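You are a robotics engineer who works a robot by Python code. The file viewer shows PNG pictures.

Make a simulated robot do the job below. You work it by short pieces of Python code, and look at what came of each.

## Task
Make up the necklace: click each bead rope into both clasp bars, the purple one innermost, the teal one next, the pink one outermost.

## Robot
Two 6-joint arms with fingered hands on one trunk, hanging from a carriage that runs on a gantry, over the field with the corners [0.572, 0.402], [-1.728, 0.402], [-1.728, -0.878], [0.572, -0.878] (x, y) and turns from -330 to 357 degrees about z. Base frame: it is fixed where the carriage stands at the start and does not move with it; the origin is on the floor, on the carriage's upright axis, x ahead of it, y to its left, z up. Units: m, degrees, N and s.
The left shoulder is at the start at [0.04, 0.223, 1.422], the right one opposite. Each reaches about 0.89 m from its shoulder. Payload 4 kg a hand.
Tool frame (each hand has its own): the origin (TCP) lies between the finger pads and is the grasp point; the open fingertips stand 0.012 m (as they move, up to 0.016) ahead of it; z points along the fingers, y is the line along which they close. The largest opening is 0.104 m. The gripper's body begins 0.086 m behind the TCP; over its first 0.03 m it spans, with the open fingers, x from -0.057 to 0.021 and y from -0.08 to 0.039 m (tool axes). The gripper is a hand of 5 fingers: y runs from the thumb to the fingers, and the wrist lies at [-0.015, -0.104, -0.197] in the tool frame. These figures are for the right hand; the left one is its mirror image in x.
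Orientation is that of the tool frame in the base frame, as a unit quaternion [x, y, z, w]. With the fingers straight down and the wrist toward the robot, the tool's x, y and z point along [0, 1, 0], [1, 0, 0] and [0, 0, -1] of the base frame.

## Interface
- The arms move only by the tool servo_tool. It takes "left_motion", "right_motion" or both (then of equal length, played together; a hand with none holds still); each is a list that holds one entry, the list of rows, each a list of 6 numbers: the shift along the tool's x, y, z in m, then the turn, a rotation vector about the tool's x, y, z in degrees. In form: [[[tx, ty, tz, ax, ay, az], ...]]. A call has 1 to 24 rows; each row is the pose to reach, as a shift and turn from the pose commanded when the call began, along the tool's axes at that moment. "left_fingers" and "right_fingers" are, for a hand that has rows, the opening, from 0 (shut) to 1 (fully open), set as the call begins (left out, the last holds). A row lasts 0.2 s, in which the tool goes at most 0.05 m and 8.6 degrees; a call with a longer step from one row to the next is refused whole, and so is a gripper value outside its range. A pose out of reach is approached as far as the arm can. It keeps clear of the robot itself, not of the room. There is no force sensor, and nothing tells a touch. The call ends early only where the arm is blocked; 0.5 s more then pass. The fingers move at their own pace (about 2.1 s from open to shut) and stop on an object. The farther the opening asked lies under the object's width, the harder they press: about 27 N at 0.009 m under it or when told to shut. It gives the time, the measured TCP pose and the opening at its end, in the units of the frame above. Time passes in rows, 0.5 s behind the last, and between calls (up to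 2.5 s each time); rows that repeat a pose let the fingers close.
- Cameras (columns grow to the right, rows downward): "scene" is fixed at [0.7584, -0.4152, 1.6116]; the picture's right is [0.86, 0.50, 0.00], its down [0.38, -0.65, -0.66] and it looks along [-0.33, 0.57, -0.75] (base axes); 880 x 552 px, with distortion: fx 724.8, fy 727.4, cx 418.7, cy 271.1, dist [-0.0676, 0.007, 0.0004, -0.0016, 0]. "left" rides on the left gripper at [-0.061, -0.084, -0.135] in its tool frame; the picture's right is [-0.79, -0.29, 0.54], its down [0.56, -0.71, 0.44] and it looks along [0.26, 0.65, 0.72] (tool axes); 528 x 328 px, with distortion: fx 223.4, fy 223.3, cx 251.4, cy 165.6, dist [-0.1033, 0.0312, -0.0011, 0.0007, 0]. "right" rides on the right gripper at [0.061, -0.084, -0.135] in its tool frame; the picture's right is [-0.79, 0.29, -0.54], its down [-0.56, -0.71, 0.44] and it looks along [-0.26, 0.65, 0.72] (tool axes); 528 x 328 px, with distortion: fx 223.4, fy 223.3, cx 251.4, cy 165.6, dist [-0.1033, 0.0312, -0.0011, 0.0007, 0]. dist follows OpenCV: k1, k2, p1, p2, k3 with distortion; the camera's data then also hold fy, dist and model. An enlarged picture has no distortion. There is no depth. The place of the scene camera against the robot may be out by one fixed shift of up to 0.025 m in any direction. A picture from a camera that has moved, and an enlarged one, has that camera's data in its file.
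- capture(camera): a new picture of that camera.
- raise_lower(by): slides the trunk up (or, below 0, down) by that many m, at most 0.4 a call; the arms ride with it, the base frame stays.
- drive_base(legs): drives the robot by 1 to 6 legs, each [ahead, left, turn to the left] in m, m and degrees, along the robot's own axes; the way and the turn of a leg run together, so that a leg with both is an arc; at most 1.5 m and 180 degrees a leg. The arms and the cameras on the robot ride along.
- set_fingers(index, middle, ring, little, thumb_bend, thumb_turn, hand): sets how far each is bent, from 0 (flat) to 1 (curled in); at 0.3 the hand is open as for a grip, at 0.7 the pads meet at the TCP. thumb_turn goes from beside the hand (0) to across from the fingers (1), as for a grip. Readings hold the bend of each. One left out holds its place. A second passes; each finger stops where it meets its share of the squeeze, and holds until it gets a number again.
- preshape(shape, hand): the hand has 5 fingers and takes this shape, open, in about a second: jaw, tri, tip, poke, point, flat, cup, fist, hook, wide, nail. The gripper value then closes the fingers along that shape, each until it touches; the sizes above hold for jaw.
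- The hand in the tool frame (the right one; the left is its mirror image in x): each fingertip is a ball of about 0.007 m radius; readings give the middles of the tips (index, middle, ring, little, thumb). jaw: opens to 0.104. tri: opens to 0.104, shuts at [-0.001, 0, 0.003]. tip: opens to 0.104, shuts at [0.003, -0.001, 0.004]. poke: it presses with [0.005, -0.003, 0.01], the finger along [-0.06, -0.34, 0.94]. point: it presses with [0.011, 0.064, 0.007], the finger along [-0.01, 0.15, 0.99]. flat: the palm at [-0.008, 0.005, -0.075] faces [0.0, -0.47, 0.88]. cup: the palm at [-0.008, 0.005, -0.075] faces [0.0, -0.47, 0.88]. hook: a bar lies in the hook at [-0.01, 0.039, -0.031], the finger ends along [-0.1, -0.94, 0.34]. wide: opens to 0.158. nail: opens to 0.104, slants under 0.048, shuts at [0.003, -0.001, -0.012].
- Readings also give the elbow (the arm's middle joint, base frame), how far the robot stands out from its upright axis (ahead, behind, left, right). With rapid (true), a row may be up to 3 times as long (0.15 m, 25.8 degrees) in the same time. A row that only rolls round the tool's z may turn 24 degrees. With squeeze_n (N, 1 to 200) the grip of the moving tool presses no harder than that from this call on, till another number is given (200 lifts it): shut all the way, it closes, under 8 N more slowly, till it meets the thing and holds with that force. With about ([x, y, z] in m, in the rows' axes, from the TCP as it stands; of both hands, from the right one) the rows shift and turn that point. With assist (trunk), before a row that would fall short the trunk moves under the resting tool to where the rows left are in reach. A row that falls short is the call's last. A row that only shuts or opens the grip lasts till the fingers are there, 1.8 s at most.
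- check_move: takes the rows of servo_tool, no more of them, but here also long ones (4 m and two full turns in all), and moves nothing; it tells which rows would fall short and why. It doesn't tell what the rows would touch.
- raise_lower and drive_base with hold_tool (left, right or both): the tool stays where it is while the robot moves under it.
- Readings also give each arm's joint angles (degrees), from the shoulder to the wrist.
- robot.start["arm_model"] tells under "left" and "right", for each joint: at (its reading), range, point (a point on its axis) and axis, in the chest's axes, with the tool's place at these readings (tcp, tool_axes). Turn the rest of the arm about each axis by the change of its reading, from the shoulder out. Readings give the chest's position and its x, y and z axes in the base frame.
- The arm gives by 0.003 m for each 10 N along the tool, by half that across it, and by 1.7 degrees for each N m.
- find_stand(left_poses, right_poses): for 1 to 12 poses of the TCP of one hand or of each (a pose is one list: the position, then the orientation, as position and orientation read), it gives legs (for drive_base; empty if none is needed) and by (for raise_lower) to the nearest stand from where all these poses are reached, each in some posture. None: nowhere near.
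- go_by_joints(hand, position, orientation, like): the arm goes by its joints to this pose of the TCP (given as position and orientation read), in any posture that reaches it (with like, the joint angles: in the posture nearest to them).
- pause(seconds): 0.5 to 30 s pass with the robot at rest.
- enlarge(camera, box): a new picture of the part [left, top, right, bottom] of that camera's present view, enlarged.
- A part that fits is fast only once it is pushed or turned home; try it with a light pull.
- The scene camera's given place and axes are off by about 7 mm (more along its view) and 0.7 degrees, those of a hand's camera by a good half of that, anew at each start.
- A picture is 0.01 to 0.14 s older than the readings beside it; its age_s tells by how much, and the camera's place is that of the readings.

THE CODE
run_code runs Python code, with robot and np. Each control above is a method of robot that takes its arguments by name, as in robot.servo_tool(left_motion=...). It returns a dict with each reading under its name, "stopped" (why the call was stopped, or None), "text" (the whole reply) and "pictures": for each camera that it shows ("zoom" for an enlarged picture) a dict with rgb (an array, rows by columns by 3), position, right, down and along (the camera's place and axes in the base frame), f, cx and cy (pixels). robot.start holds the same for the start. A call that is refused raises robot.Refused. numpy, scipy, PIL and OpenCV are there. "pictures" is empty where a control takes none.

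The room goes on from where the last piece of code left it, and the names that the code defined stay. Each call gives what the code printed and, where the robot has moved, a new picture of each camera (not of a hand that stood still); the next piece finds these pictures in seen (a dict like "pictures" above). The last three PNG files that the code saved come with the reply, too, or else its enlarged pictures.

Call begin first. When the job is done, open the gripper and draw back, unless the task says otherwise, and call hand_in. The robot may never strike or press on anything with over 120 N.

Request:
begin()

```text
The code runs in /workdir/runs/start0.
clock: 0.0
left_position: [0.5466, 0.2981, 1.1314]
left_orientation: [0.707, 0.707, 0.0, 0.0]
left_width: 0.1035
left_shape: jaw
left_bend: [0.3, 0.3, 0.3, 0.3, 0.3, 0.98]
left_fingertips: [[-0.0113, 0.0586, 0.0033], [0.0099, 0.0592, 0.004], [0.0313, 0.0584, 0.0001], [0.0545, 0.0553, -0.018], [-0.0001, -0.058, 0.0013]]
left_joint angles: [24.1, 6.4, 0.0, 113.1, 6.4, -100.0, 2.5]
left_elbow: [0.2032, 0.2626, 1.1223]
right_position: [0.5472, -0.2719, 1.1725]
right_orientation: [0.707, 0.707, 0.0, -0.001]
right_width: 0.1036
right_shape: jaw
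right_bend: [0.3, 0.3, 0.3, 0.3, 0.3, 0.98]
right_fingertips: [[0.0112, 0.0576, 0.0026], [-0.0096, 0.0592, 0.0039], [-0.0311, 0.0591, 0.0002], [-0.0554, 0.0553, -0.0177], [0.0, -0.058, 0.0022]]
right_joint angles: [29.9, 27.3, 0.0, 108.5, -152.5, 99.3, -171.5]
right_elbow: [0.2186, -0.3819, 1.1726]
trunk travel left (down, up): [-0.675, 0.125]
robot x, y, heading: [-0.0035, 0.0045, -0.0]
stands out: [0.623, 0.094, 0.361, 0.449]
chest position: [-0.0014, -0.0001, 1.4217]
chest axes: [[1.0, 0.0, 0.0], [0.0, 1.0, 0.0], [0.0, 0.0, 1.0]]
at 0 s; pictures: scene, right, left
```

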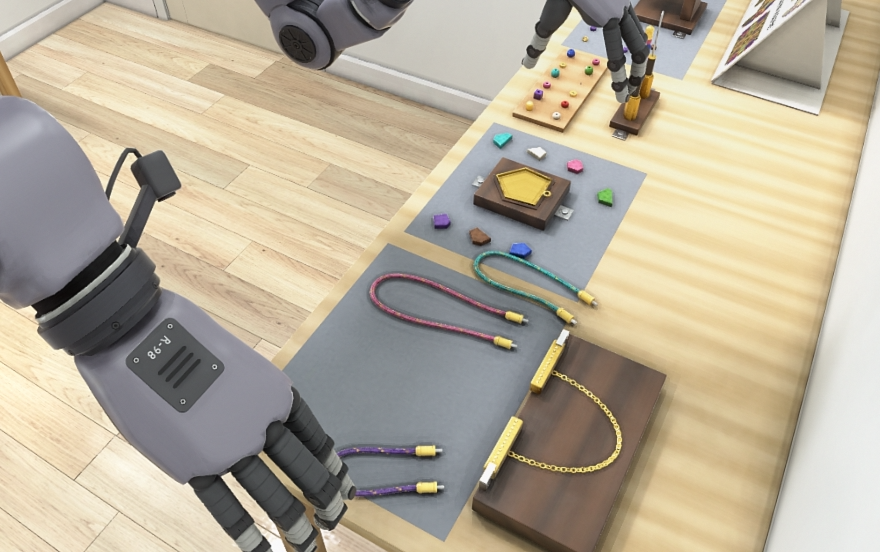

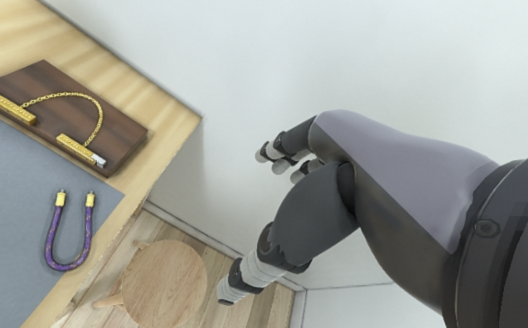

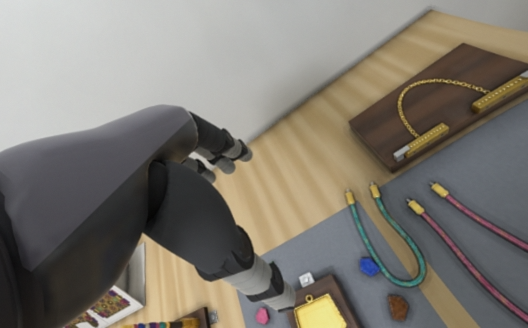

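```python
import json
print({k:v for k,v in robot.start.items() if k not in('pictures','text')})
for k,p in robot.start['pictures'].items():
    print(k,{a:b for a,b in p.items() if a!='rgb'})
r=robot.enlarge(camera='scene',box=[440,300,680,520])
print({a:b for a,b in r['pictures']['zoom'].items() if a!='rgb'})
r=robot.enlarge(camera='scene',box=[470,280,620,400])
r=robot.enlarge(camera='scene',box=[390,400,540,510])
```

```text
{'stopped': None, 'clock': 0.0, 'left_position': [0.5466, 0.2981, 1.1314], 'left_orientation': [0.707, 0.707, 0.0, 0.0], 'left_width': 0.1035, 'left_shape': 'jaw', 'left_bend': [0.3, 0.3, 0.3, 0.3, 0.3, 0.98], 'left_fingertips': [[-0.0113, 0.0586, 0.0033], [0.0099, 0.0592, 0.004], [0.0313, 0.0584, 0.0001], [0.0545, 0.0553, -0.018], [-0.0001, -0.058, 0.0013]], 'left_joint angles': [24.1, 6.4, 0.0, 113.1, 6.4, -100.0, 2.5], 'left_elbow': [0.2032, 0.2626, 1.1223], 'right_position': [0.5472, -0.2719, 1.1725], 'right_orientation': [0.707, 0.707, 0.0, -0.001], 'right_width': 0.1036, 'right_shape': 'jaw', 'right_bend': [0.3, 0.3, 0.3, 0.3, 0.3, 0.98], 'right_fingertips': [[0.0112, 0.0576, 0.0026], [-0.0096, 0.0592, 0.0039], [-0.0311, 0.0591, 0.0002], [-0.0554, 0.0553, -0.0177], [0.0, -0.058, 0.0022]], 'right_joint angles': [29.9, 27.3, 0.0, 108.5, -152.5, 99.3, -171.5], 'right_elbow': [0.2186, -0.3819, 1.1726], 'trunk travel left (down, up)': [-0.675, 0.125], 'robot x, y, heading': [-0.0035, 0.0045, -0.0], 'stands out': [0.623, 0.094, 0.361, 0.449], 'chest position': [-0.0014, -0.0001, 1.4217], 'chest axes': [[1.0, 0.0, 0.0], [0.0, 1.0, 0.0], [0.0, 0.0, 1.0]], 'arm_model': {'left': {'at': [24.12, 6.45, 0.0, 113.09, 6.41, -100.03, 2.53], 'range': [[-66.0, 170.0], [-23.0, 147.0], [0.0, 0.0], [2.0, 144.0], [-164.0, 164.0], [-115.0, 115.0], [-172.0, 172.0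]], 'point': [[0.04, 0.1524, 0.0], [0.04, 0.223, 0.0], [0.0819, 0.2346, -0.0936], [0.2074, 0.2616, -0.2997], [0.2968, 0.2604, -0.2478], [0.4419, 0.3137, -0.0925], [0.4751, 0.3136, -0.1364]], 'axis': [[0.0, -1.0, 0.0], [0.9127, 0.0, 0.4087], [0.0, 0.0, 0.0], [0.0459, -0.9937, -0.1025], [-0.6803, 0.044, -0.7316], [-0.0361, -0.999, -0.0265], [-0.6024, 0.0006, 0.7982]], 'slides': [False, False, False, False, False, False, False], 'tcp': [0.5465, 0.2986, -0.2896], 'tool_axes': [[0.0009, 1.0, 0.0], [1.0, -0.0009, 0.0008], [0.0008, 0.0, -1.0]]}, 'right': {'at': [29.89, 27.28, 0.0, 108.51, -152.55, 99.35, -171.51], 'range': [[-66.0, 170.0], [-23.0, 147.0], [0.0, 0.0], [2.0, 144.0], [-164.0, 164.0], [-115.0, 115.0], [-172.0, 172.0]], 'point': [[0.04, -0.1523, 0.0], [0.04, -0.223, 0.0], [0.0857, -0.2703, -0.0795], [0.2187, -0.3807, -0.2501], [0.3071, -0.3795, -0.1965], [0.4428, -0.287, -0.0514], [0.4759, -0.287, -0.0954]], 'axis': [[0.0, -1.0, 0.0], [-0.867, 0.0, -0.4983], [0.0, 0.0, 0.0], [-0.2284, -0.8888, 0.3974], [0.6815, 0.1455, 0.7172], [-0.1179, 0.9891, -0.0887], [0.602, 0.0001, -0.7985]], 'slides': [False, False, False, False, False, False, False], 'tcp': [0.5473, -0.272, -0.2487], 'tool_axes': [[0.0001, 1.0, 0.0002], [1.0, -0.0001, 0.0002], [0.0002, 0.0002, -1.0]]}}}
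scene {'position': array([ 0.7584, -0.4152,  1.6116]), 'right': array([0.8642, 0.5032, 0.    ]), 'down': array([ 0.3775, -0.6484, -0.6611]), 'along': array([-0.3327,  0.5714, -0.7503]), 'f': 724.8, 'cx': 418.7, 'cy': 271.1, 'fy': 727.4, 'dist': array([-0.0676,  0.007 ,  0.0004, -0.0016,  0.    ]), 'model': 'radial', 'age_s': 0.116}
right {'position': array([ 0.4639, -0.2117,  1.3086]), 'right': array([ 0.2875, -0.789 ,  0.543 ]), 'down': array([-0.7061, -0.5576, -0.4364]), 'along': array([ 0.647 , -0.2579, -0.7175]), 'f': 223.4, 'cx': 251.4, 'cy': 165.6, 'fy': 223.3, 'dist': array([-0.1033,  0.0312, -0.0011,  0.0007,  0.    ]), 'model': 'radial', 'age_s': 0.016}
left {'position': array([0.4631, 0.2381, 1.2689]), 'right': array([-0.2887, -0.7892, -0.542 ]), 'down': array([-0.7062,  0.5578, -0.4361]), 'along': array([ 0.6465,  0.2569, -0.7183]), 'f': 223.4, 'cx': 251.4, 'cy': 165.6, 'fy': 223.3, 'dist': array([-0.1033,  0.0312, -0.0011,  0.0007,  0.    ]), 'model': 'radial', 'age_s': 0.029}
{'position': array([ 0.7584, -0.4152,  1.6116]), 'right': array([0.8642, 0.5032, 0.    ]), 'down': array([ 0.3775, -0.6484, -0.6611]), 'along': array([-0.3327,  0.5714, -0.7503]), 'f': 1777.9, 'cx': 87.0, 'cy': -70.8, 'age_s': 0.116}
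at 0 s; pictures: 002_zoom.png, 003_zoom.png, 004_zoom.png
```

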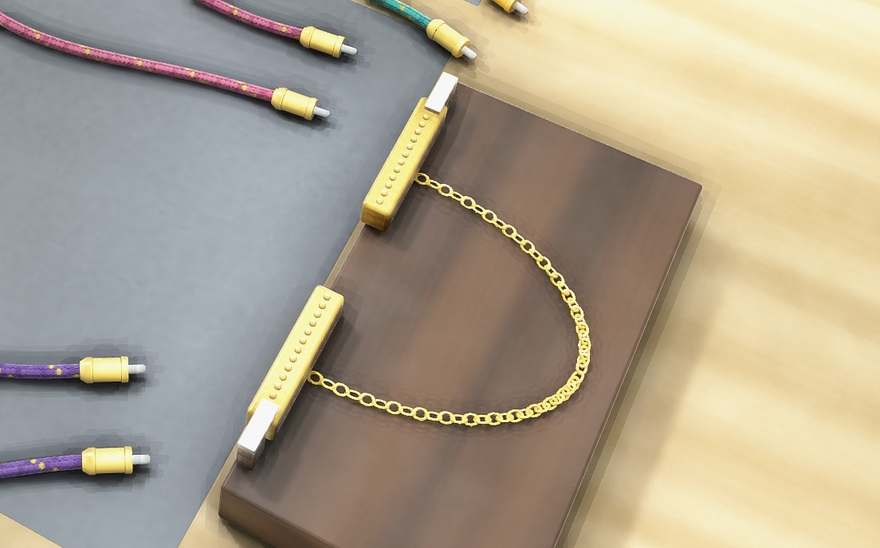

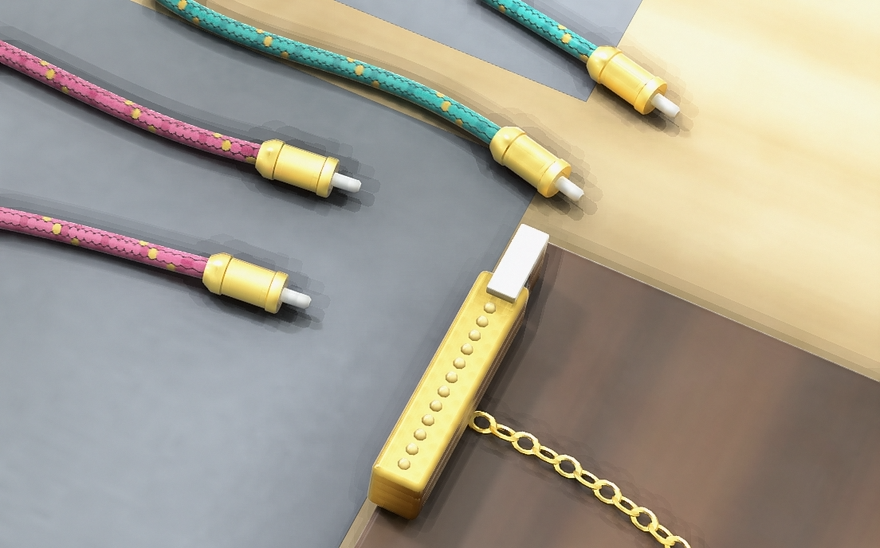

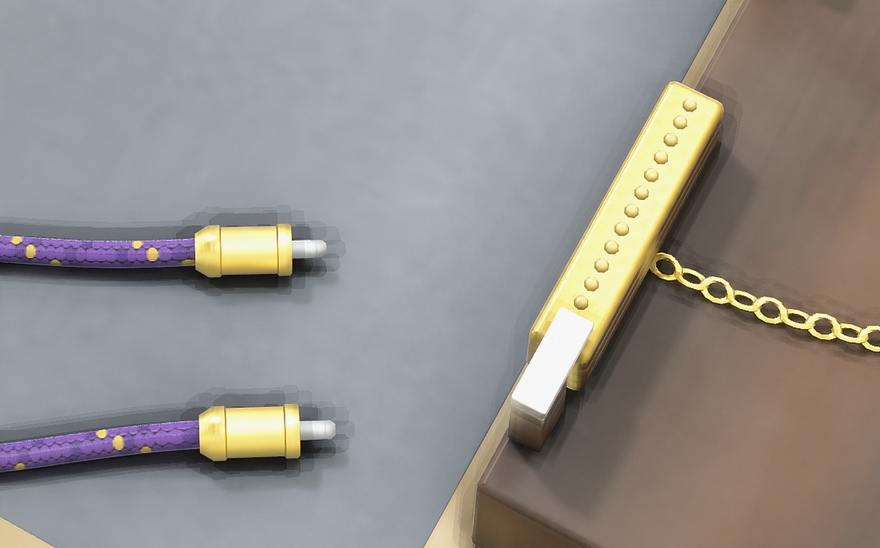

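```python
r=robot.enlarge(camera='right',box=[0,70,150,200]); zr=r['pictures']['zoom']
r=robot.enlarge(camera='left',box=[378,50,528,180]); zl=r['pictures']['zoom']
r=robot.enlarge(camera='left',box=[320,150,470,250]); zl2=r['pictures']['zoom']
```

```text
at 0 s; pictures: 005_zoom.png, 006_zoom.png, 007_zoom.png
```

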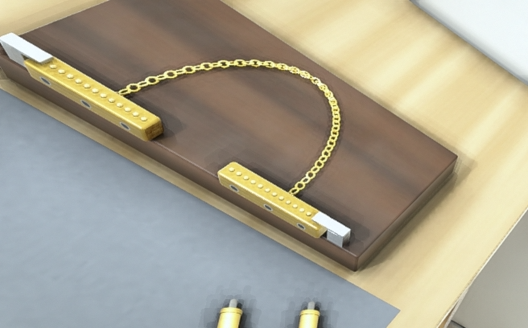

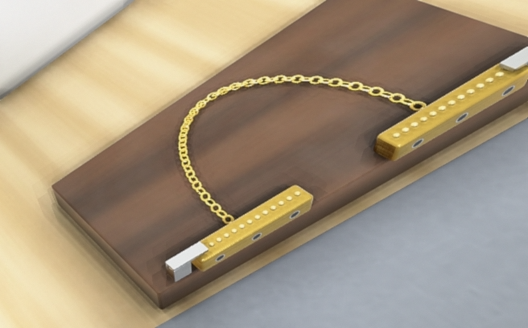

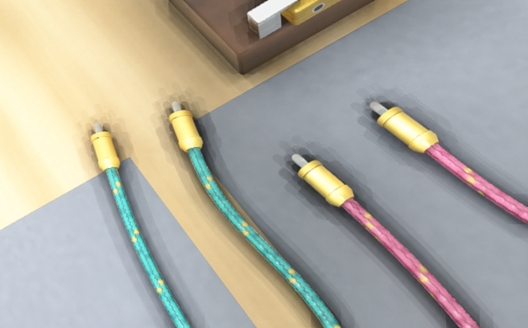

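```python
import cv2
from PIL import Image
from scipy.spatial.transform import Rotation as Rot
np.set_printoptions(precision=4,suppress=True,linewidth=150)
def ray(p,u,v):
    fx=p['f']; fy=p.get('fy',fx)
    if 'dist' in p and p['dist'] is not None:
        K=np.array([[fx,0,p['cx']],[0,fy,p['cy']],[0,0,1]])
        x,y=cv2.undistortPoints(np.array([[[u,v]]],float),K,np.array(p['dist'],float))[0,0]
    else:
        x=(u-p['cx'])/fx; y=(v-p['cy'])/fy
    d=np.array(p['along'])+x*np.array(p['right'])+y*np.array(p['down'])
    return np.array(p['position'],float),d/np.linalg.norm(d)
def proj(p,X):
    X=np.array(X,float)-np.array(p['position'])
    c=np.array([X@p['right'],X@p['down'],X@p['along']])
    x,y=c[0]/c[2],c[1]/c[2]
    if 'dist' in p:
        k1,k2,p1,p2,k3=p['dist']; r2=x*x+y*y; f=1+k1*r2+k2*r2*r2+k3*r2**3
        x,y=x*f+2*p1*x*y+p2*(r2+2*x*x), y*f+p1*(r2+2*y*y)+2*p2*x*y
    return np.array([p['cx']+p['f']*x,p['cy']+p.get('fy',p['f'])*y])
def tri(obs):
    A=np.zeros((3,3));b=np.zeros(3);rs=[]
    for p,u,v in obs:
        o,d=ray(p,u,v);M=np.eye(3)-np.outer(d,d);A+=M;b+=M@o;rs.append((o,d))
    X=np.linalg.solve(A,b)
    return X,[round(float(np.linalg.norm(np.cross(X-o,d))),4) for o,d in rs]
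def onz(p,u,v,z):
    o,d=ray(p,u,v);return o+d*(z-o[2])/d[2]
# sockets: left bar outer..inner, right bar inner..outer
SL=[(220.5,258),(256.5,237),(294.5,214),(417,143.5),(462,117),(509,90)]
SR=[(47,83),(86,105),(126,126.5),(233.5,188),(268,208),(301,226.5)]
for a,b in zip(SL,SR): print(tri([(zl,*a),(zr,*b)]))
print({a:b for a,b in zl.items() if a!='rgb'})
sc0=robot.start['pictures']['scene'];l0=robot.start['pictures']['left'];r0=robot.start['pictures']['right']
print('pink', tri([(sc0,514,317),(zl2,325,181)]), tri([(sc0,503,342),(zl2,405,127)]))
print('teal', tri([(sc0,585,297),(zl2,105,149)]), tri([(sc0,565,316),(zl2,184,130)]))
print('purple', tri([(sc0,425,451),(r0,61,199)]), tri([(sc0,426,488),(r0,90.5,200)]))
```

```text
(array([0.6325, 0.1004, 0.8729]), [0.0015, 0.0015])
(array([0.632 , 0.0762, 0.8742]), [0.0016, 0.0016])
(array([0.6322, 0.0512, 0.8754]), [0.0017, 0.0017])
(array([ 0.631 , -0.0217,  0.8776]), [0.0019, 0.0019])
(array([ 0.6308, -0.0467,  0.8782]), [0.0018, 0.0018])
(array([ 0.6304, -0.0711,  0.8792]), [0.002, 0.002])
{'position': array([0.4631, 0.2381, 1.2689]), 'right': array([-0.2887, -0.7892, -0.542 ]), 'down': array([-0.7062,  0.5578, -0.4361]), 'along': array([ 0.6465,  0.2569, -0.7183]), 'f': 519.1, 'cx': -178.4, 'cy': 290.6, 'age_s': 0.029}
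pink (array([0.5659, 0.1556, 0.8499]), [0.0058, 0.0058]) (array([0.571 , 0.1114, 0.8503]), [0.0058, 0.0058])
teal (array([0.6363, 0.2338, 0.8505]), [0.0055, 0.0055]) (array([0.6242, 0.1918, 0.848 ]), [0.0059, 0.0059])
purple (array([ 0.5633, -0.0721,  0.8445]), [0.0047, 0.0047]) (array([ 0.5867, -0.1105,  0.8443]), [0.0044, 0.0044])
at 0 s; pictures: none, as the robot has not moved
```

```python
S=dict(robot.start)
def upd(r):
    for k,v in r.items():
        if k not in('pictures','text'): S[k]=v
    if r.get('stopped'): print('STOPPED:',r['stopped'])
    return r
def pose(h):
    return np.array(S[h+'_position'],float),Rot.from_quat(S[h+'_orientation'])
def R_from(y,z):
    y=np.array(y,float);z=np.array(z,float);z/=np.linalg.norm(z);y=y-z*(y@z);y/=np.linalg.norm(y)
    return Rot.from_matrix(np.c_[np.cross(y,z),y,z])
def rel(p0,R0,p,R):
    return list(R0.inv().apply(np.array(p)-p0))+list(np.degrees((R0.inv()*R).as_rotvec()))
def Rz(a): return Rot.from_euler('z',a,degrees=True)
def Ry(a): return Rot.from_euler('y',a,degrees=True)
def Rx(a): return Rot.from_euler('x',a,degrees=True)
RR=R_from([0,1,0],[0,0,-1]); RL=R_from([0,-1,0],[0,0,-1])
def chk(h,p,R):
    p0,R0=pose(h)
    r=robot.check_move(**{h+'_motion':[[[float(x) for x in rel(p0,R0,p,R)]]]})
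    return r['text']
for tilt in (0,15,30,45):
    print('R',tilt,chk('right',[0.61,-0.03,0.88],Ry(-tilt)*RR))
    print('L',tilt,chk('left',[0.61,0.07,0.88],Ry(-tilt)*RL))
print(Ry(-30).apply([0,0,-1]))
```

```text
R 0 right hand would fall short: row 1 (row 1: joint 6 at its end (1 is at the shoulder); short by 0.378 m and 89.0 degrees; the last pose is in reach with the trunk moved by -0.05 m; with assist the robot looks for a place from which the rows are in reach)
right fingertips at the last pose, as now bent (base frame): [[0.6, 0.028, 0.877], [0.621, 0.029, 0.877], [0.642, 0.029, 0.881], [0.666, 0.025, 0.899], [0.611, -0.089, 0.879]]
L 0 left hand would fall short: row 1 (row 1: the arm is stretched; short by 0.018 m and 4.0 degrees; the last pose is in reach with the trunk moved by -0.15 m; with assist the robot looks for a place from which the rows are in reach)
left fingertips at the last pose, as now bent (base frame): [[0.599, 0.012, 0.878], [0.62, 0.011, 0.877], [0.641, 0.011, 0.881], [0.665, 0.015, 0.899], [0.61, 0.129, 0.879]]
R 15 right hand would fall short: row 1 (row 1: joint 6 at its end (1 is at the shoulder); short by 0.379 m and 90.0 degrees; another posture of the arm reaches the last pose; with assist the robot looks for a place from which the rows are in reach)
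right fingertips at the last pose, as now bent (base frame): [[0.601, 0.028, 0.875], [0.621, 0.029, 0.879], [0.641, 0.029, 0.889], [0.659, 0.025, 0.912], [0.611, -0.089, 0.879]]
L 15 every row is in reach
left fingertips at the last pose, as now bent (base frame): [[0.6, 0.012, 0.875], [0.621, 0.011, 0.88], [0.64, 0.011, 0.889], [0.658, 0.015, 0.913], [0.61, 0.129, 0.879]]
R 30 right hand would fall short: row 1 (row 1: joint 6 at its end (1 is at the shoulder); short by 0.379 m and 92.0 degrees; another posture of the arm reaches the last pose; with assist the robot looks for a place from which the rows are in reach)
right fingertips at the last pose, as now bent (base frame): [[0.603, 0.028, 0.872], [0.621, 0.029, 0.882], [0.637, 0.029, 0.896], [0.649, 0.025, 0.924], [0.612, -0.089, 0.879]]
L 30 every row is in reach
left fingertips at the last pose, as now bent (base frame): [[0.602, 0.012, 0.873], [0.621, 0.011, 0.883], [0.637, 0.011, 0.897], [0.648, 0.015, 0.924], [0.611, 0.129, 0.879]]
R 45 right hand would fall short: row 1 (row 1: joint 6 at its end (1 is at the shoulder); short by 0.378 m and 97.0 degrees; another posture of the arm reaches the last pose; with assist the robot looks for a place from which the rows are in reach)
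right fingertips at the last pose, as now bent (base frame): [[0.605, 0.028, 0.871], [0.62, 0.029, 0.885], [0.632, 0.029, 0.902], [0.637, 0.025, 0.932], [0.612, -0.089, 0.879]]
L 45 every row is in reach
left fingertips at the last pose, as now bent (base frame): [[0.604, 0.012, 0.871], [0.62, 0.011, 0.885], [0.632, 0.011, 0.903], [0.636, 0.015, 0.933], [0.611, 0.129, 0.88]]
[ 0.5    0.    -0.866]
at 0 s; pictures: scene
```

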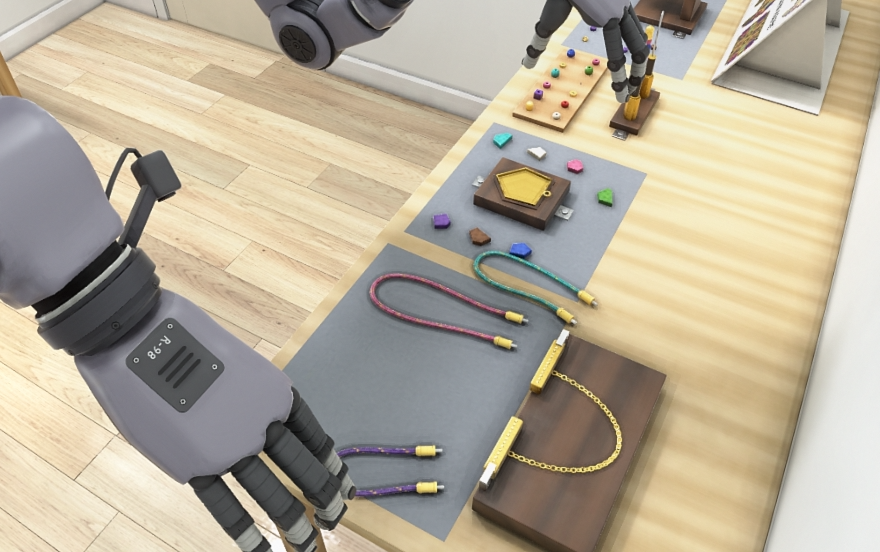

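```python
from scipy.optimize import least_squares
AM=robot.start['arm_model']
def fk(h,q,chest=None,all=False):
    m=AM[h];R=np.eye(3);t=np.zeros(3);pts=[]
    for i in range(7):
        a=np.array(m['axis'][i]);p=np.array(m['point'][i])
        pts.append(R@p+t)
        if np.linalg.norm(a)<.5: continue
        Ri=Rot.from_rotvec(a/np.linalg.norm(a)*np.radians(q[i]-m['at'][i])).as_matrix()
        t=R@(p-Ri@p)+t;R=R@Ri
    P=R@np.array(m['tcp'])+t;RT=R@np.array(m['tool_axes']).T
    c=np.array(S['chest position']) if chest is None else np.array(chest)
    if all: return P+c,Rot.from_matrix(RT),np.array(pts)+c
    return P+c,Rot.from_matrix(RT)
def ik(h,p,R,chest=None,q0=None):
    m=AM[h];idx=[0,1,3,4,5,6];rg=np.array(m['range'])[idx]
    q0=np.array(S[h+'_joint angles'] if q0 is None else q0,float)
    def f(x):
        q=np.zeros(7);q[idx]=x;P,RT=fk(h,q,chest)
        return np.r_[(P-p)*100,(RT*R.inv()).as_rotvec()*20]
    s=least_squares(f,np.clip(q0[idx],rg[:,0]+.1,rg[:,1]-.1),bounds=(rg[:,0],rg[:,1]))
    q=np.zeros(7);q[idx]=s.x
    return q.round(1),round(float(np.linalg.norm(s.fun)),3)
for cx,cz in [(0,1.42),(0,1.3),(0.1,1.42),(0.1,1.32),(0.15,1.37)]:
  print('chest',cx,cz)
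  for tilt,roll in [(0,0),(20,0),(20,25),(40,0)]:
    q,e=ik('right',np.array([0.61,-0.04,0.88]),Rx(roll)*Ry(-tilt)*RR,[cx,0,cz],[30,20,0,80,0,-60,0])
    q2,e2=ik('left',np.array([0.61,0.07,0.88]),Rx(-roll)*Ry(-tilt)*RL,[cx,0,cz],[30,20,0,80,0,-60,0])
    print(tilt,roll,q,e,fk('right',q,[cx,0,cz],True)[2][3],q2,e2)
```

```text
chest 0 1.42
0 0 [ 54.5 -11.4   0.   16.1  32.3 -65.5 -93. ] 1.385 [ 0.3322 -0.1549  1.2488] [ 54.5  -8.8   0.   16.4  33.8 -67.6 -95. ] 1.172
20 0 [ 33.3 -13.3   0.   52.5  26.3 -66.5 -97.9] 0.0 [ 0.2492 -0.1438  1.1567] [ 32.5 -10.3   0.   54.7  29.1 -68.7 -98.9] 0.0
20 25 [  38.7   -3.     0.    36.9   66.1  -66.1 -115.2] 0.0 [ 0.2785 -0.205   1.1707] [  38.8   -0.1    0.    36.7   68.2  -68.2 -116.2] 0.0
40 0 [  20.5  -14.7    0.    67.6   28.7  -54.4 -113. ] 0.0 [ 0.1849 -0.1356  1.1188] [  20.   -11.3    0.    69.6   32.1  -56.3 -113.5] 0.0
chest 0 1.3
0 0 [ 47.1 -13.2   0.   51.6  27.6 -92.5 -77.9] 0.0 [ 0.3061 -0.1444  1.0941] [ 46.3 -10.2   0.   53.7  29.7 -94.7 -78.9] 0.0
20 0 [ 32.  -16.6   0.   75.7  20.7 -86.2 -87.8] 0.0 [ 0.2405 -0.1246  1.0364] [ 31.6 -12.9   0.   77.6  24.3 -87.9 -88.1] 0.0
20 25 [ 29.6  -4.8   0.   74.2  56.2 -79.5 -89.2] 0.0 [ 0.2357 -0.1942  1.0168] [ 29.6  -1.    0.   74.5  59.9 -80.5 -89.5] 0.0
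40 0 [  20.1  -19.4    0.    88.5   19.4  -72.9 -102.8] 0.0 [ 0.18   -0.1087  1.0056] [  19.9  -15.2    0.    90.4   23.5  -74.4 -102.3] 0.0
chest 0.1 1.42
0 0 [ 25.6 -14.9   0.   65.7  23.4 -88.  -83.9] 0.0 [ 0.311  -0.1345  1.1332] [ 25.1 -11.6   0.   67.6  26.4 -89.9 -84.6] 0.0
20 0 [ 12.7 -18.    0.   82.5  19.6 -77.1 -97. ] 0.0 [ 0.2415 -0.1166  1.1074] [ 12.3 -14.    0.   84.4  23.5 -78.7 -96.9] 0.0
20 25 [  13.    -4.6    0.    77.4   59.   -73.4 -101.5] 0.0 [ 0.2467 -0.1954  1.0926] [  13.    -0.7    0.    77.6   62.8  -74.3 -101.7] 0.0
40 0 [   2.2  -19.5    0.    90.7   24.   -61.3 -114.7] 0.0 [ 0.1827 -0.1081  1.097 ] [   2.   -15.1    0.    92.5   28.   -62.7 -113.9] 0.0
chest 0.1 1.32
0 0 [  25.8  -18.     0.    83.3   21.1 -104.1  -76.4] 0.0 [ 0.3097 -0.1166  1.0385] [  25.5  -14.     0.    85.2   25.1 -105.7  -76.2] 0.0
20 0 [ 14.2 -22.7   0.   97.8  14.4 -92.9 -91.6] 0.0 [ 0.2472 -0.0902  1.0197] [ 14.1 -17.8   0.   99.8  19.3 -94.5 -90.3] 0.0
20 25 [ 11.4  -6.6   0.   97.1  53.9 -83.6 -86.1] 0.0 [ 0.2373 -0.1834  0.9909] [ 11.3  -1.5   0.   97.6  58.8 -83.3 -85.5] 0.0
40 0 [   3.6  -23.     0.   106.3   20.1  -77.9 -108.5] 0.958 [ 0.1901 -0.0885  1.0058] [   3.   -20.5    0.   108.5   20.3  -78.5 -107.2] 0.0
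chest 0.15 1.37
0 0 [  16.   -19.4    0.    88.1   18.5 -100.9  -80.8] 0.0 [ 0.3086 -0.1087  1.0663] [  15.7  -15.1    0.    90.    22.9 -102.5  -80.4] 0.0
20 0 [  4.7 -23.    0.  100.6  15.3 -88.3 -96.6] 0.31 [ 0.2461 -0.0885  1.0568] [  4.4 -18.8   0.  102.8  18.8 -89.7 -95.4] 0.0
20 25 [  2.9  -6.6   0.   98.7  54.9 -80.4 -92.3] 0.0 [ 0.2376 -0.1834  1.0301] [  2.8  -1.4   0.   99.2  59.9 -79.9 -91.6] 0.0
40 0 [  -5.8  -23.     0.   107.5   22.9  -72.1 -114.8] 0.991 [ 0.1881 -0.0885  1.0518] [  -6.4  -20.6    0.   109.6   22.8  -72.5 -113.1] 0.0
at 0 s; pictures: none, as the robot has not moved
```

```python
print('wall',onz(sc0,770,540,0.84),onz(sc0,865,150,0.84),'edge',onz(sc0,270,360,0.84))
CMD={h:pose(h) for h in('left','right')}
def sync(h=None):
    for k in ([h] if h else ('left','right')): CMD[k]=pose(k)
def fl(a): return [float(x) for x in a]
def path_rows(h,way,step,astep):
    p0,R0=CMD[h];rows=[];pc,Rc=p0,R0
    for p,R in way:
        p=np.array(p,float)
        d=np.linalg.norm(p-pc);rv=(Rc.inv()*R).as_rotvec();a=np.degrees(np.linalg.norm(rv))
        n=max(1,int(np.ceil(d/step-1e-6)),int(np.ceil(a/astep-1e-6)))
        for i in range(1,n+1):
            rows.append((pc+(p-pc)*i/n,Rc*Rot.from_rotvec(rv*i/n)))
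        pc,Rc=p,R
    return rows
def play(rowsd,fing=None,quiet=False,**kw):
    n=max(len(v) for v in rowsd.values())
    for h in rowsd: rowsd[h]=rowsd[h]+[rowsd[h][-1]]*(n-len(rowsd[h]))
    for s in range(0,n,24):
        args=dict(kw)
        for h,rows in rowsd.items():
            p0,R0=CMD[h]
            args[h+'_motion']=[[fl(rel(p0,R0,p,R)) for p,R in rows[s:s+24]]]
            if fing and h in fing and s==0: args[h+'_fingers']=float(fing[h])
        r=upd(robot.servo_tool(**args))
        bad=bool(r.get('stopped'))
        for h,rows in rowsd.items():
            CMD[h]=rows[min(s+24,n)-1]
            p,R=pose(h);e=p-CMD[h][0];ea=np.degrees((R*CMD[h][1].inv()).as_rotvec())
            if not quiet or bad: print(h,'at',p,'err mm',(e*1000).round(1),'deg',ea.round(2),'w',S[h+'_width'])
        if bad:
            print(r['text']);sync();return r
    return r
def move(h,p=None,R=None,f=None,step=0.03,astep=6,hold=0,**kw):
    p=CMD[h][0] if p is None else p; R=CMD[h][1] if R is None else R
    rows=path_rows(h,[(p,R)],step,astep);rows+= [rows[-1]]*hold
    return play({h:rows},None if f is None else {h:f},**kw)
def moveby(h,d,**kw): return move(h,CMD[h][0]+np.array(d,float),**kw)
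q,e=ik('right',np.array([0.48,-0.2,1.12]),Ry(-20)*RR,q0=[30,20,0,80,0,-60,-90]);print(q,e)
r=upd(robot.go_by_joints(hand='right',position=[0.48,-0.2,1.12],orientation=fl((Ry(-20)*RR).as_quat()),like=fl(q)))
print(r['text']);sync()
move('left',[0.48,0.2,1.12],Ry(-20)*RL)
print(S['left_joint angles'],S['chest position'])
```

```text
wall [0.9446 0.0288 0.84  ] [0.9423 0.7999 0.84  ] edge [ 0.3276 -0.0547  0.84  ]
[  18.7   10.4    0.   123.4   52.  -110.9  -65.1] 0.0
clock: 7.0
left_position: [0.5468, 0.2979, 1.1315]
left_orientation: [0.708, 0.707, 0.0, 0.0]
left_width: 0.1035
left_shape: jaw
left_bend: [0.3, 0.3, 0.3, 0.3, 0.3, 0.98]
left_fingertips: [[-0.0113, 0.0586, 0.0033], [0.0099, 0.0592, 0.004], [0.0313, 0.0584, 0.0001], [0.0545, 0.0553, -0.018], [-0.0001, -0.058, 0.0013]]
left_joint angles: [24.1, 6.4, 0.0, 113.1, 6.4, -100.0, 2.5]
left_elbow: [0.2032, 0.2626, 1.1223]
right_position: [0.4795, -0.1992, 1.1206]
right_orientation: [0.0, 0.985, 0.002, 0.173]
right_width: 0.1038
right_shape: jaw
right_bend: [0.3, 0.3, 0.3, 0.3, 0.3, 0.98]
right_fingertips: [[0.0112, 0.0576, 0.0026], [-0.0096, 0.0592, 0.0039], [-0.0311, 0.0591, 0.0002], [-0.0554, 0.0553, -0.0177], [0.0, -0.058, 0.0022]]
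right_joint angles: [18.5, 10.7, 0.0, 123.6, 52.4, -110.7, -64.8]
right_elbow: [0.1751, -0.2864, 1.1111]
trunk travel left (down, up): [-0.675, 0.125]
robot x, y, heading: [-0.0035, 0.0045, -0.0]
stands out: [0.623, 0.094, 0.361, 0.362]
chest position: [-0.0013, -0.0002, 1.4217]
chest axes: [[1.0, 0.0, 0.0002], [0.0, 1.0, -0.0001], [-0.0002, 0.0001, 1.0]]
left at [0.4787 0.2007 1.1213] err mm [-1.3  0.7  1.3] deg [-0.17 -0.04  0.32] w 0.1035
[18.2, 10.8, 0.0, 123.9, 52.4, -110.5, -64.7] [-0.0014, -0.0001, 1.4217]
at 11 s; pictures: scene, right, left
```

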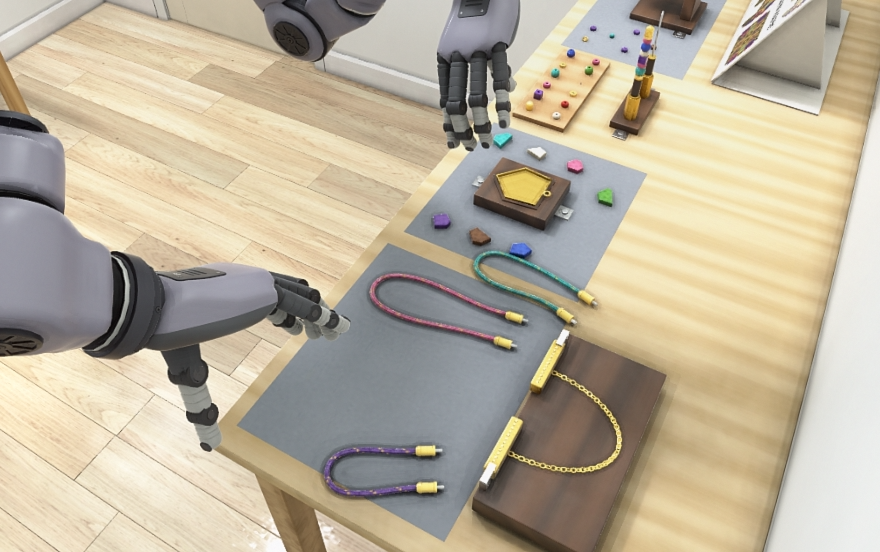

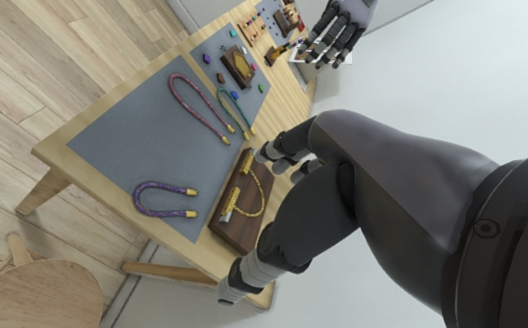

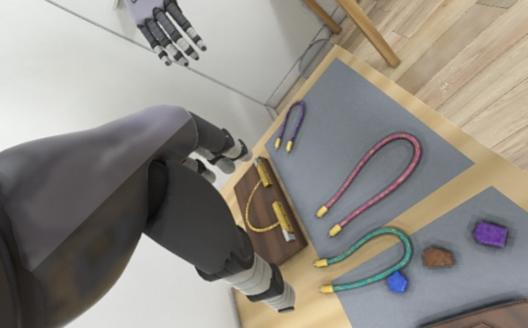

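```python
scene_ref=seen['scene']
r=upd(robot.raise_lower(by=-0.09));sync();print(S['left_position'],S['right_position'],S['chest position'])
for shp in ('tri','tip','nail'):
    r=upd(robot.preshape(shape=shp,hand='right'))
    print(shp,S['right_width'],S['right_bend'],S['right_fingertips'])
    for f in (0.4,0.25,0.12,0.0):
        move('right',f=f,hold=4,quiet=True)
        print('  ',f,S['right_width'],S['right_bend'],S['right_fingertips'])
move('right',f=0.12,hold=4,quiet=True)
r=upd(robot.preshape(shape='tip',hand='left'))
move('left',f=0.12,hold=8,quiet=True)
```

```text
[0.4806, 0.2004, 1.0302] [0.4798, -0.2008, 1.0302] [0.0003, -0.0004, 1.3309]
tri 0.1038 [0.3, 0.3, 0.93, 0.93, 0.3, 0.98] [[0.0112, 0.0576, 0.0026], [-0.0096, 0.0592, 0.0039], [-0.026, -0.0068, -0.0518], [-0.0421, -0.0095, -0.0567], [0.0, -0.058, 0.0022]]
   0.4 0.041 [0.54, 0.54, 0.95, 0.96, 0.55, 1.0] [[0.0075, 0.0275, 0.0038], [-0.0095, 0.0284, 0.0043], [-0.0256, -0.0068, -0.0556], [-0.0416, -0.0101, -0.0616], [-0.0001, -0.0291, 0.003]]
   0.25 0.0246 [0.6, 0.6, 0.95, 0.96, 0.61, 1.0] [[0.0073, 0.02, 0.0043], [-0.0102, 0.0206, 0.004], [-0.0256, -0.0068, -0.0556], [-0.0416, -0.0101, -0.0616], [-0.0002, -0.0215, 0.0021]]
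   0.12 0.0122 [0.65, 0.65, 0.95, 0.96, 0.65, 1.0] [[0.0072, 0.0126, 0.0039], [-0.0101, 0.0132, 0.0047], [-0.0256, -0.0068, -0.0556], [-0.0416, -0.0101, -0.0616], [0.0006, -0.014, 0.0024]]
   0.0 0.0 [0.7, 0.72, 1.0, 1.0, 0.71, 1.0] [[0.006, 0.0045, 0.0039], [-0.0104, 0.0006, 0.0013], [-0.0269, -0.0068, -0.0637], [-0.0426, -0.0092, -0.0689], [-0.0013, -0.0006, 0.0008]]
tip 0.0969 [0.33, 0.93, 0.96, 0.97, 0.34, 0.99] [[0.0099, 0.0515, 0.0043], [-0.0105, -0.0037, -0.0474], [-0.0254, -0.0065, -0.0561], [-0.0423, -0.0097, -0.0619], [-0.0001, -0.0532, 0.0026]]
   0.4 0.0413 [0.55, 0.93, 0.95, 0.96, 0.54, 1.0] [[0.0082, 0.0267, 0.0033], [-0.0105, -0.0037, -0.0474], [-0.0265, -0.0078, -0.055], [-0.0422, -0.0093, -0.0626], [0.0001, -0.0291, 0.0036]]
   0.25 0.0234 [0.6, 0.93, 0.95, 0.96, 0.62, 1.0] [[0.0071, 0.0195, 0.0037], [-0.0105, -0.0037, -0.0474], [-0.0265, -0.0078, -0.055], [-0.0417, -0.0107, -0.0616], [0.0003, -0.0215, 0.0023]]
   0.12 0.0109 [0.66, 0.93, 0.95, 0.96, 0.66, 1.0] [[0.0076, 0.0115, 0.0039], [-0.0105, -0.0037, -0.0474], [-0.0256, -0.0069, -0.0559], [-0.0418, -0.0097, -0.0625], [-0.0008, -0.0141, 0.0022]]
   0.0 0.0003 [0.76, 0.96, 1.0, 1.0, 0.73, 1.0] [[0.0048, -0.0111, -0.0041], [-0.01, -0.0007, -0.0517], [-0.0274, -0.0061, -0.0633], [-0.0416, -0.0084, -0.0682], [-0.0048, 0.0095, -0.0034]]
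nail 0.0952 [0.33, 0.93, 0.95, 0.97, 0.31, 0.99] [[0.0104, 0.0546, 0.0041], [-0.0081, -0.0045, -0.0472], [-0.0263, -0.0079, -0.0563], [-0.0419, -0.01, -0.0634], [-0.0011, -0.0565, 0.0028]]
   0.4 0.0413 [0.64, 0.93, 0.95, 0.96, 0.4, 1.0] [[0.0081, 0.0275, -0.0112], [-0.0081, -0.0045, -0.0472], [-0.026, -0.0065, -0.0559], [-0.0417, -0.0098, -0.0614], [0.0013, -0.029, -0.0133]]
   0.25 0.027 [0.71, 0.93, 0.95, 0.96, 0.5, 1.0] [[0.0084, 0.0199, -0.0126], [-0.0081, -0.0045, -0.0472], [-0.026, -0.0065, -0.0559], [-0.0417, -0.0098, -0.0614], [0.0008, -0.0204, -0.0135]]
   0.12 0.0127 [0.73, 0.93, 0.95, 0.96, 0.5, 1.0] [[0.0072, 0.0127, -0.0118], [-0.0081, -0.0045, -0.0472], [-0.026, -0.0065, -0.0559], [-0.0419, -0.0096, -0.0607], [0.0, -0.0149, -0.0127]]
   0.0 0.0 [0.77, 0.95, 0.97, 0.98, 0.61, 1.0] [[0.0061, -0.0007, -0.0128], [-0.0095, -0.0036, -0.0497], [-0.0256, -0.0069, -0.0581], [-0.042, -0.0095, -0.0642], [-0.0031, -0.0007, -0.0149]]
at 44 s; pictures: scene, right, left
```

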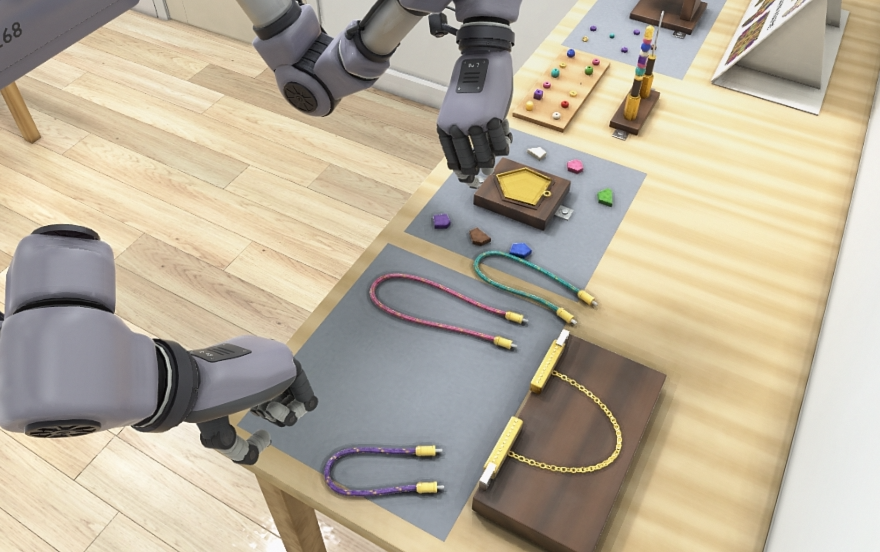

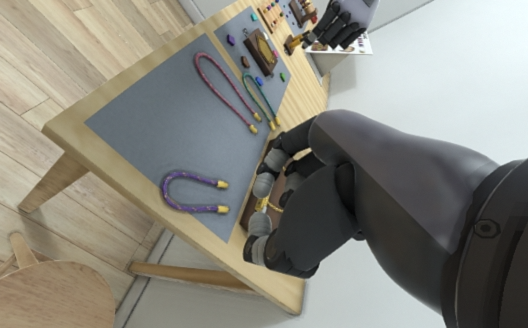

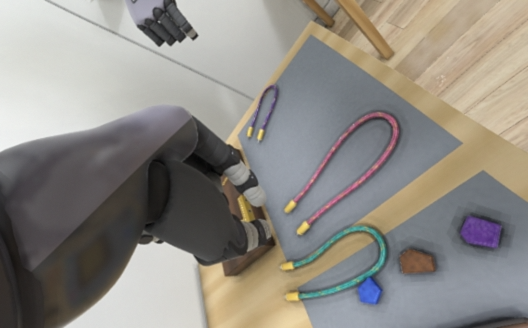

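```python
print(S['left_fingertips'])
r=robot.enlarge(camera='left',box=[180,130,340,270])
r=robot.enlarge(camera='right',box=[190,130,350,280])
r=robot.enlarge(camera='scene',box=[190,370,330,480])
```

```text
[[-0.0072, 0.012, 0.0037], [0.0094, -0.0042, -0.0475], [0.026, -0.0073, -0.0551], [0.0417, -0.0089, -0.0617], [-0.0005, -0.0139, 0.0033]]
at 44 s; pictures: 040_zoom.png, 041_zoom.png, 042_zoom.png
```

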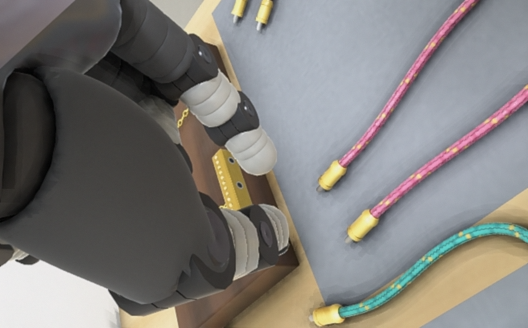

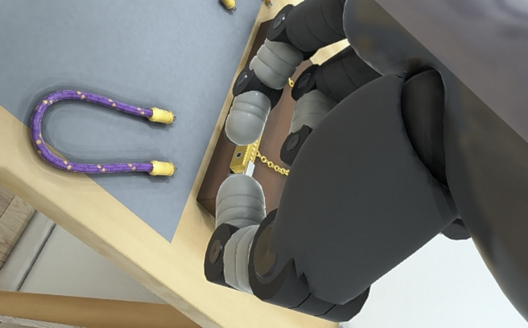

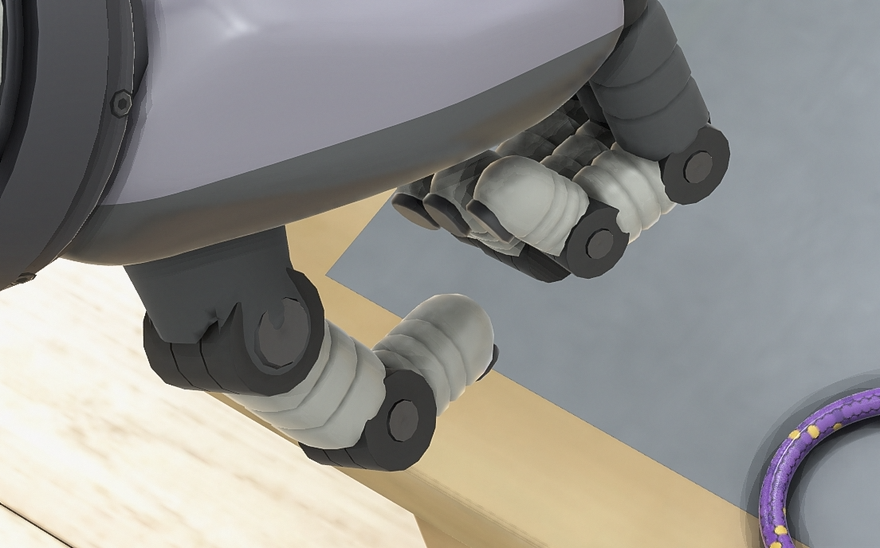

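```python
from PIL import ImageDraw
SOCK=np.array([[0.632,0.1004,0.875],[0.632,0.0757,0.875],[0.632,0.051,0.875],[0.631,-0.0217,0.875],[0.631,-0.0467,0.875],[0.631,-0.0713,0.875]])
SZ={'scene':(880,552),'left':(528,328),'right':(528,328)}
def cap(cam):
    r=upd(robot.capture(camera=cam));p=dict(r['pictures'][cam]);p['cam']=cam
    if cam!='scene': p['tool']=pose(cam)
    return p
def zoom(cam,X,mag=5,full=None):
    full=full or cap(cam);W,H=SZ[cam];u,v=proj(full,X);w,h=W/mag/2,H/mag/2
    u=np.clip(u,w,W-w);v=np.clip(v,h,H-h)
    r=upd(robot.enlarge(camera=cam,box=[int(round(x)) for x in (u-w,v-h,u+w,v+h)]));p=dict(r['pictures']['zoom']);p['cam']=cam
    if cam!='scene': p['tool']=pose(cam)
    return p
def mosaic(ims,cols,name):
    ims=[Image.fromarray(i) if isinstance(i,np.ndarray) else i for i in ims]
    w=max(i.width for i in ims);h=max(i.height for i in ims);rows=(len(ims)+cols-1)//cols
    M=Image.new('RGB',(w*cols,h*rows))
    for k,i in enumerate(ims):
        M.paste(i,((k%cols)*w,(k//cols)*h));ImageDraw.Draw(M).text(((k%cols)*w+3,(k//cols)*h+3),str(k),fill=(255,0,0))
    M.save(name)
calR=[]
PR=[([0.54,-0.06,0.97],Ry(-20)*RR),([0.56,-0.04,0.94],Rx(20)*Ry(-20)*RR),([0.57,-0.10,0.95],Rz(-30)*Ry(-25)*RR),([0.56,0.0,0.95],Rz(-55)*Ry(-20)*RR),([0.58,0.0,0.97],Rz(15)*Ry(-35)*RR),([0.57,-0.07,0.96],Rx(-10)*Ry(-40)*RR)]
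for p,R in PR:
    print(ik('right',np.array(p),R))
```

```text
(array([  23.2,  -20.2,    0. ,  101.1,   17.3, -103.2,  -84.8]), 0.0)
(array([ 21.4,  -9. ,   0. ,  93.8,  46.3, -88.5, -81.3]), 0.0)
(array([ 17.6, -23. ,   0. , 101.1,  -0.5, -81. , -69.2]), 0.204)
(array([ 24. , -23. ,   0. ,  89.2,   2. , -79.2, -42.2]), 8.794)
(array([  25.5,  -23. ,    0. ,   92.8,   21.6,  -94. , -104.9]), 0.047)
(array([  17.7,  -23. ,    0. ,  102.6,    8.9,  -87.2, -104.8]), 0.897)
at 44 s; pictures: none, as the robot has not moved
```

```python
PR=[([0.55,-0.08,0.97],Ry(-20)*RR),([0.56,-0.04,0.94],Rx(20)*Ry(-20)*RR),([0.58,-0.12,0.95],Rz(-30)*Rx(10)*Ry(-25)*RR),([0.58,-0.02,0.95],Rz(20)*Rx(30)*Ry(-10)*RR),([0.57,-0.07,0.94],Rx(25)*Ry(-45)*RR),([0.56,-0.13,0.96],Rz(-40)*Rx(25)*Ry(-5)*RR)]
for p,R in PR:
    q,e=ik('right',np.array(p),R);print(q,e)
    if e>0.01: continue
    r=move('right',p,R,hold=2)
    if r.get('stopped'): break
    f=cap('right');calR.append((f,zoom('right',SOCK[1],5,f),zoom('right',SOCK[4],5,f)))
mosaic([x['rgb'] for c in calR for x in c],3,'calR.png')
```

```text
[  24.6  -16.1    0.   100.1   21.5 -103.1  -83.5] 0.0
right at [ 0.5378 -0.0999  0.9801] err mm [-12.2 -19.9  10.1] deg [-0.15  0.08  0.21] w 0.012
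[ 21.5  -9.1   0.   93.8  46.3 -88.5 -81.3] 0.0
right at [ 0.5475 -0.0638  0.9507] err mm [-12.5 -23.8  10.7] deg [-0.34 -0.1  -0.06] w 0.012
[ 15.1 -14.9   0.  104.5  14.6 -75.9 -66.2] 0.0
right at [ 0.5681 -0.1389  0.9611] err mm [-11.9 -18.9  11.1] deg [0.48 0.23 1.6 ] w 0.012
[  45.8   -4.3    0.    52.1   65.7 -101.1  -95.2] 0.0
right at [ 0.5629 -0.0388  0.9613] err mm [-17.1 -18.8  11.3] deg [ 0.27 -0.05  1.22] w 0.012
[  8.9  -4.9   0.  102.8  55.7 -65.5 -98.8] 0.0
right at [ 0.5554 -0.0892  0.953 ] err mm [-14.6 -19.2  13. ] deg [0.16 0.01 1.45] w 0.012
[ 11.9  -1.1   0.  108.5  40.4 -72.9 -45.5] 0.0
right at [ 0.5473 -0.1492  0.971 ] err mm [-12.7 -19.2  11. ] deg [0.29 0.11 1.37] w 0.012
at 55 s; pictures: scene, right, calR.png
```

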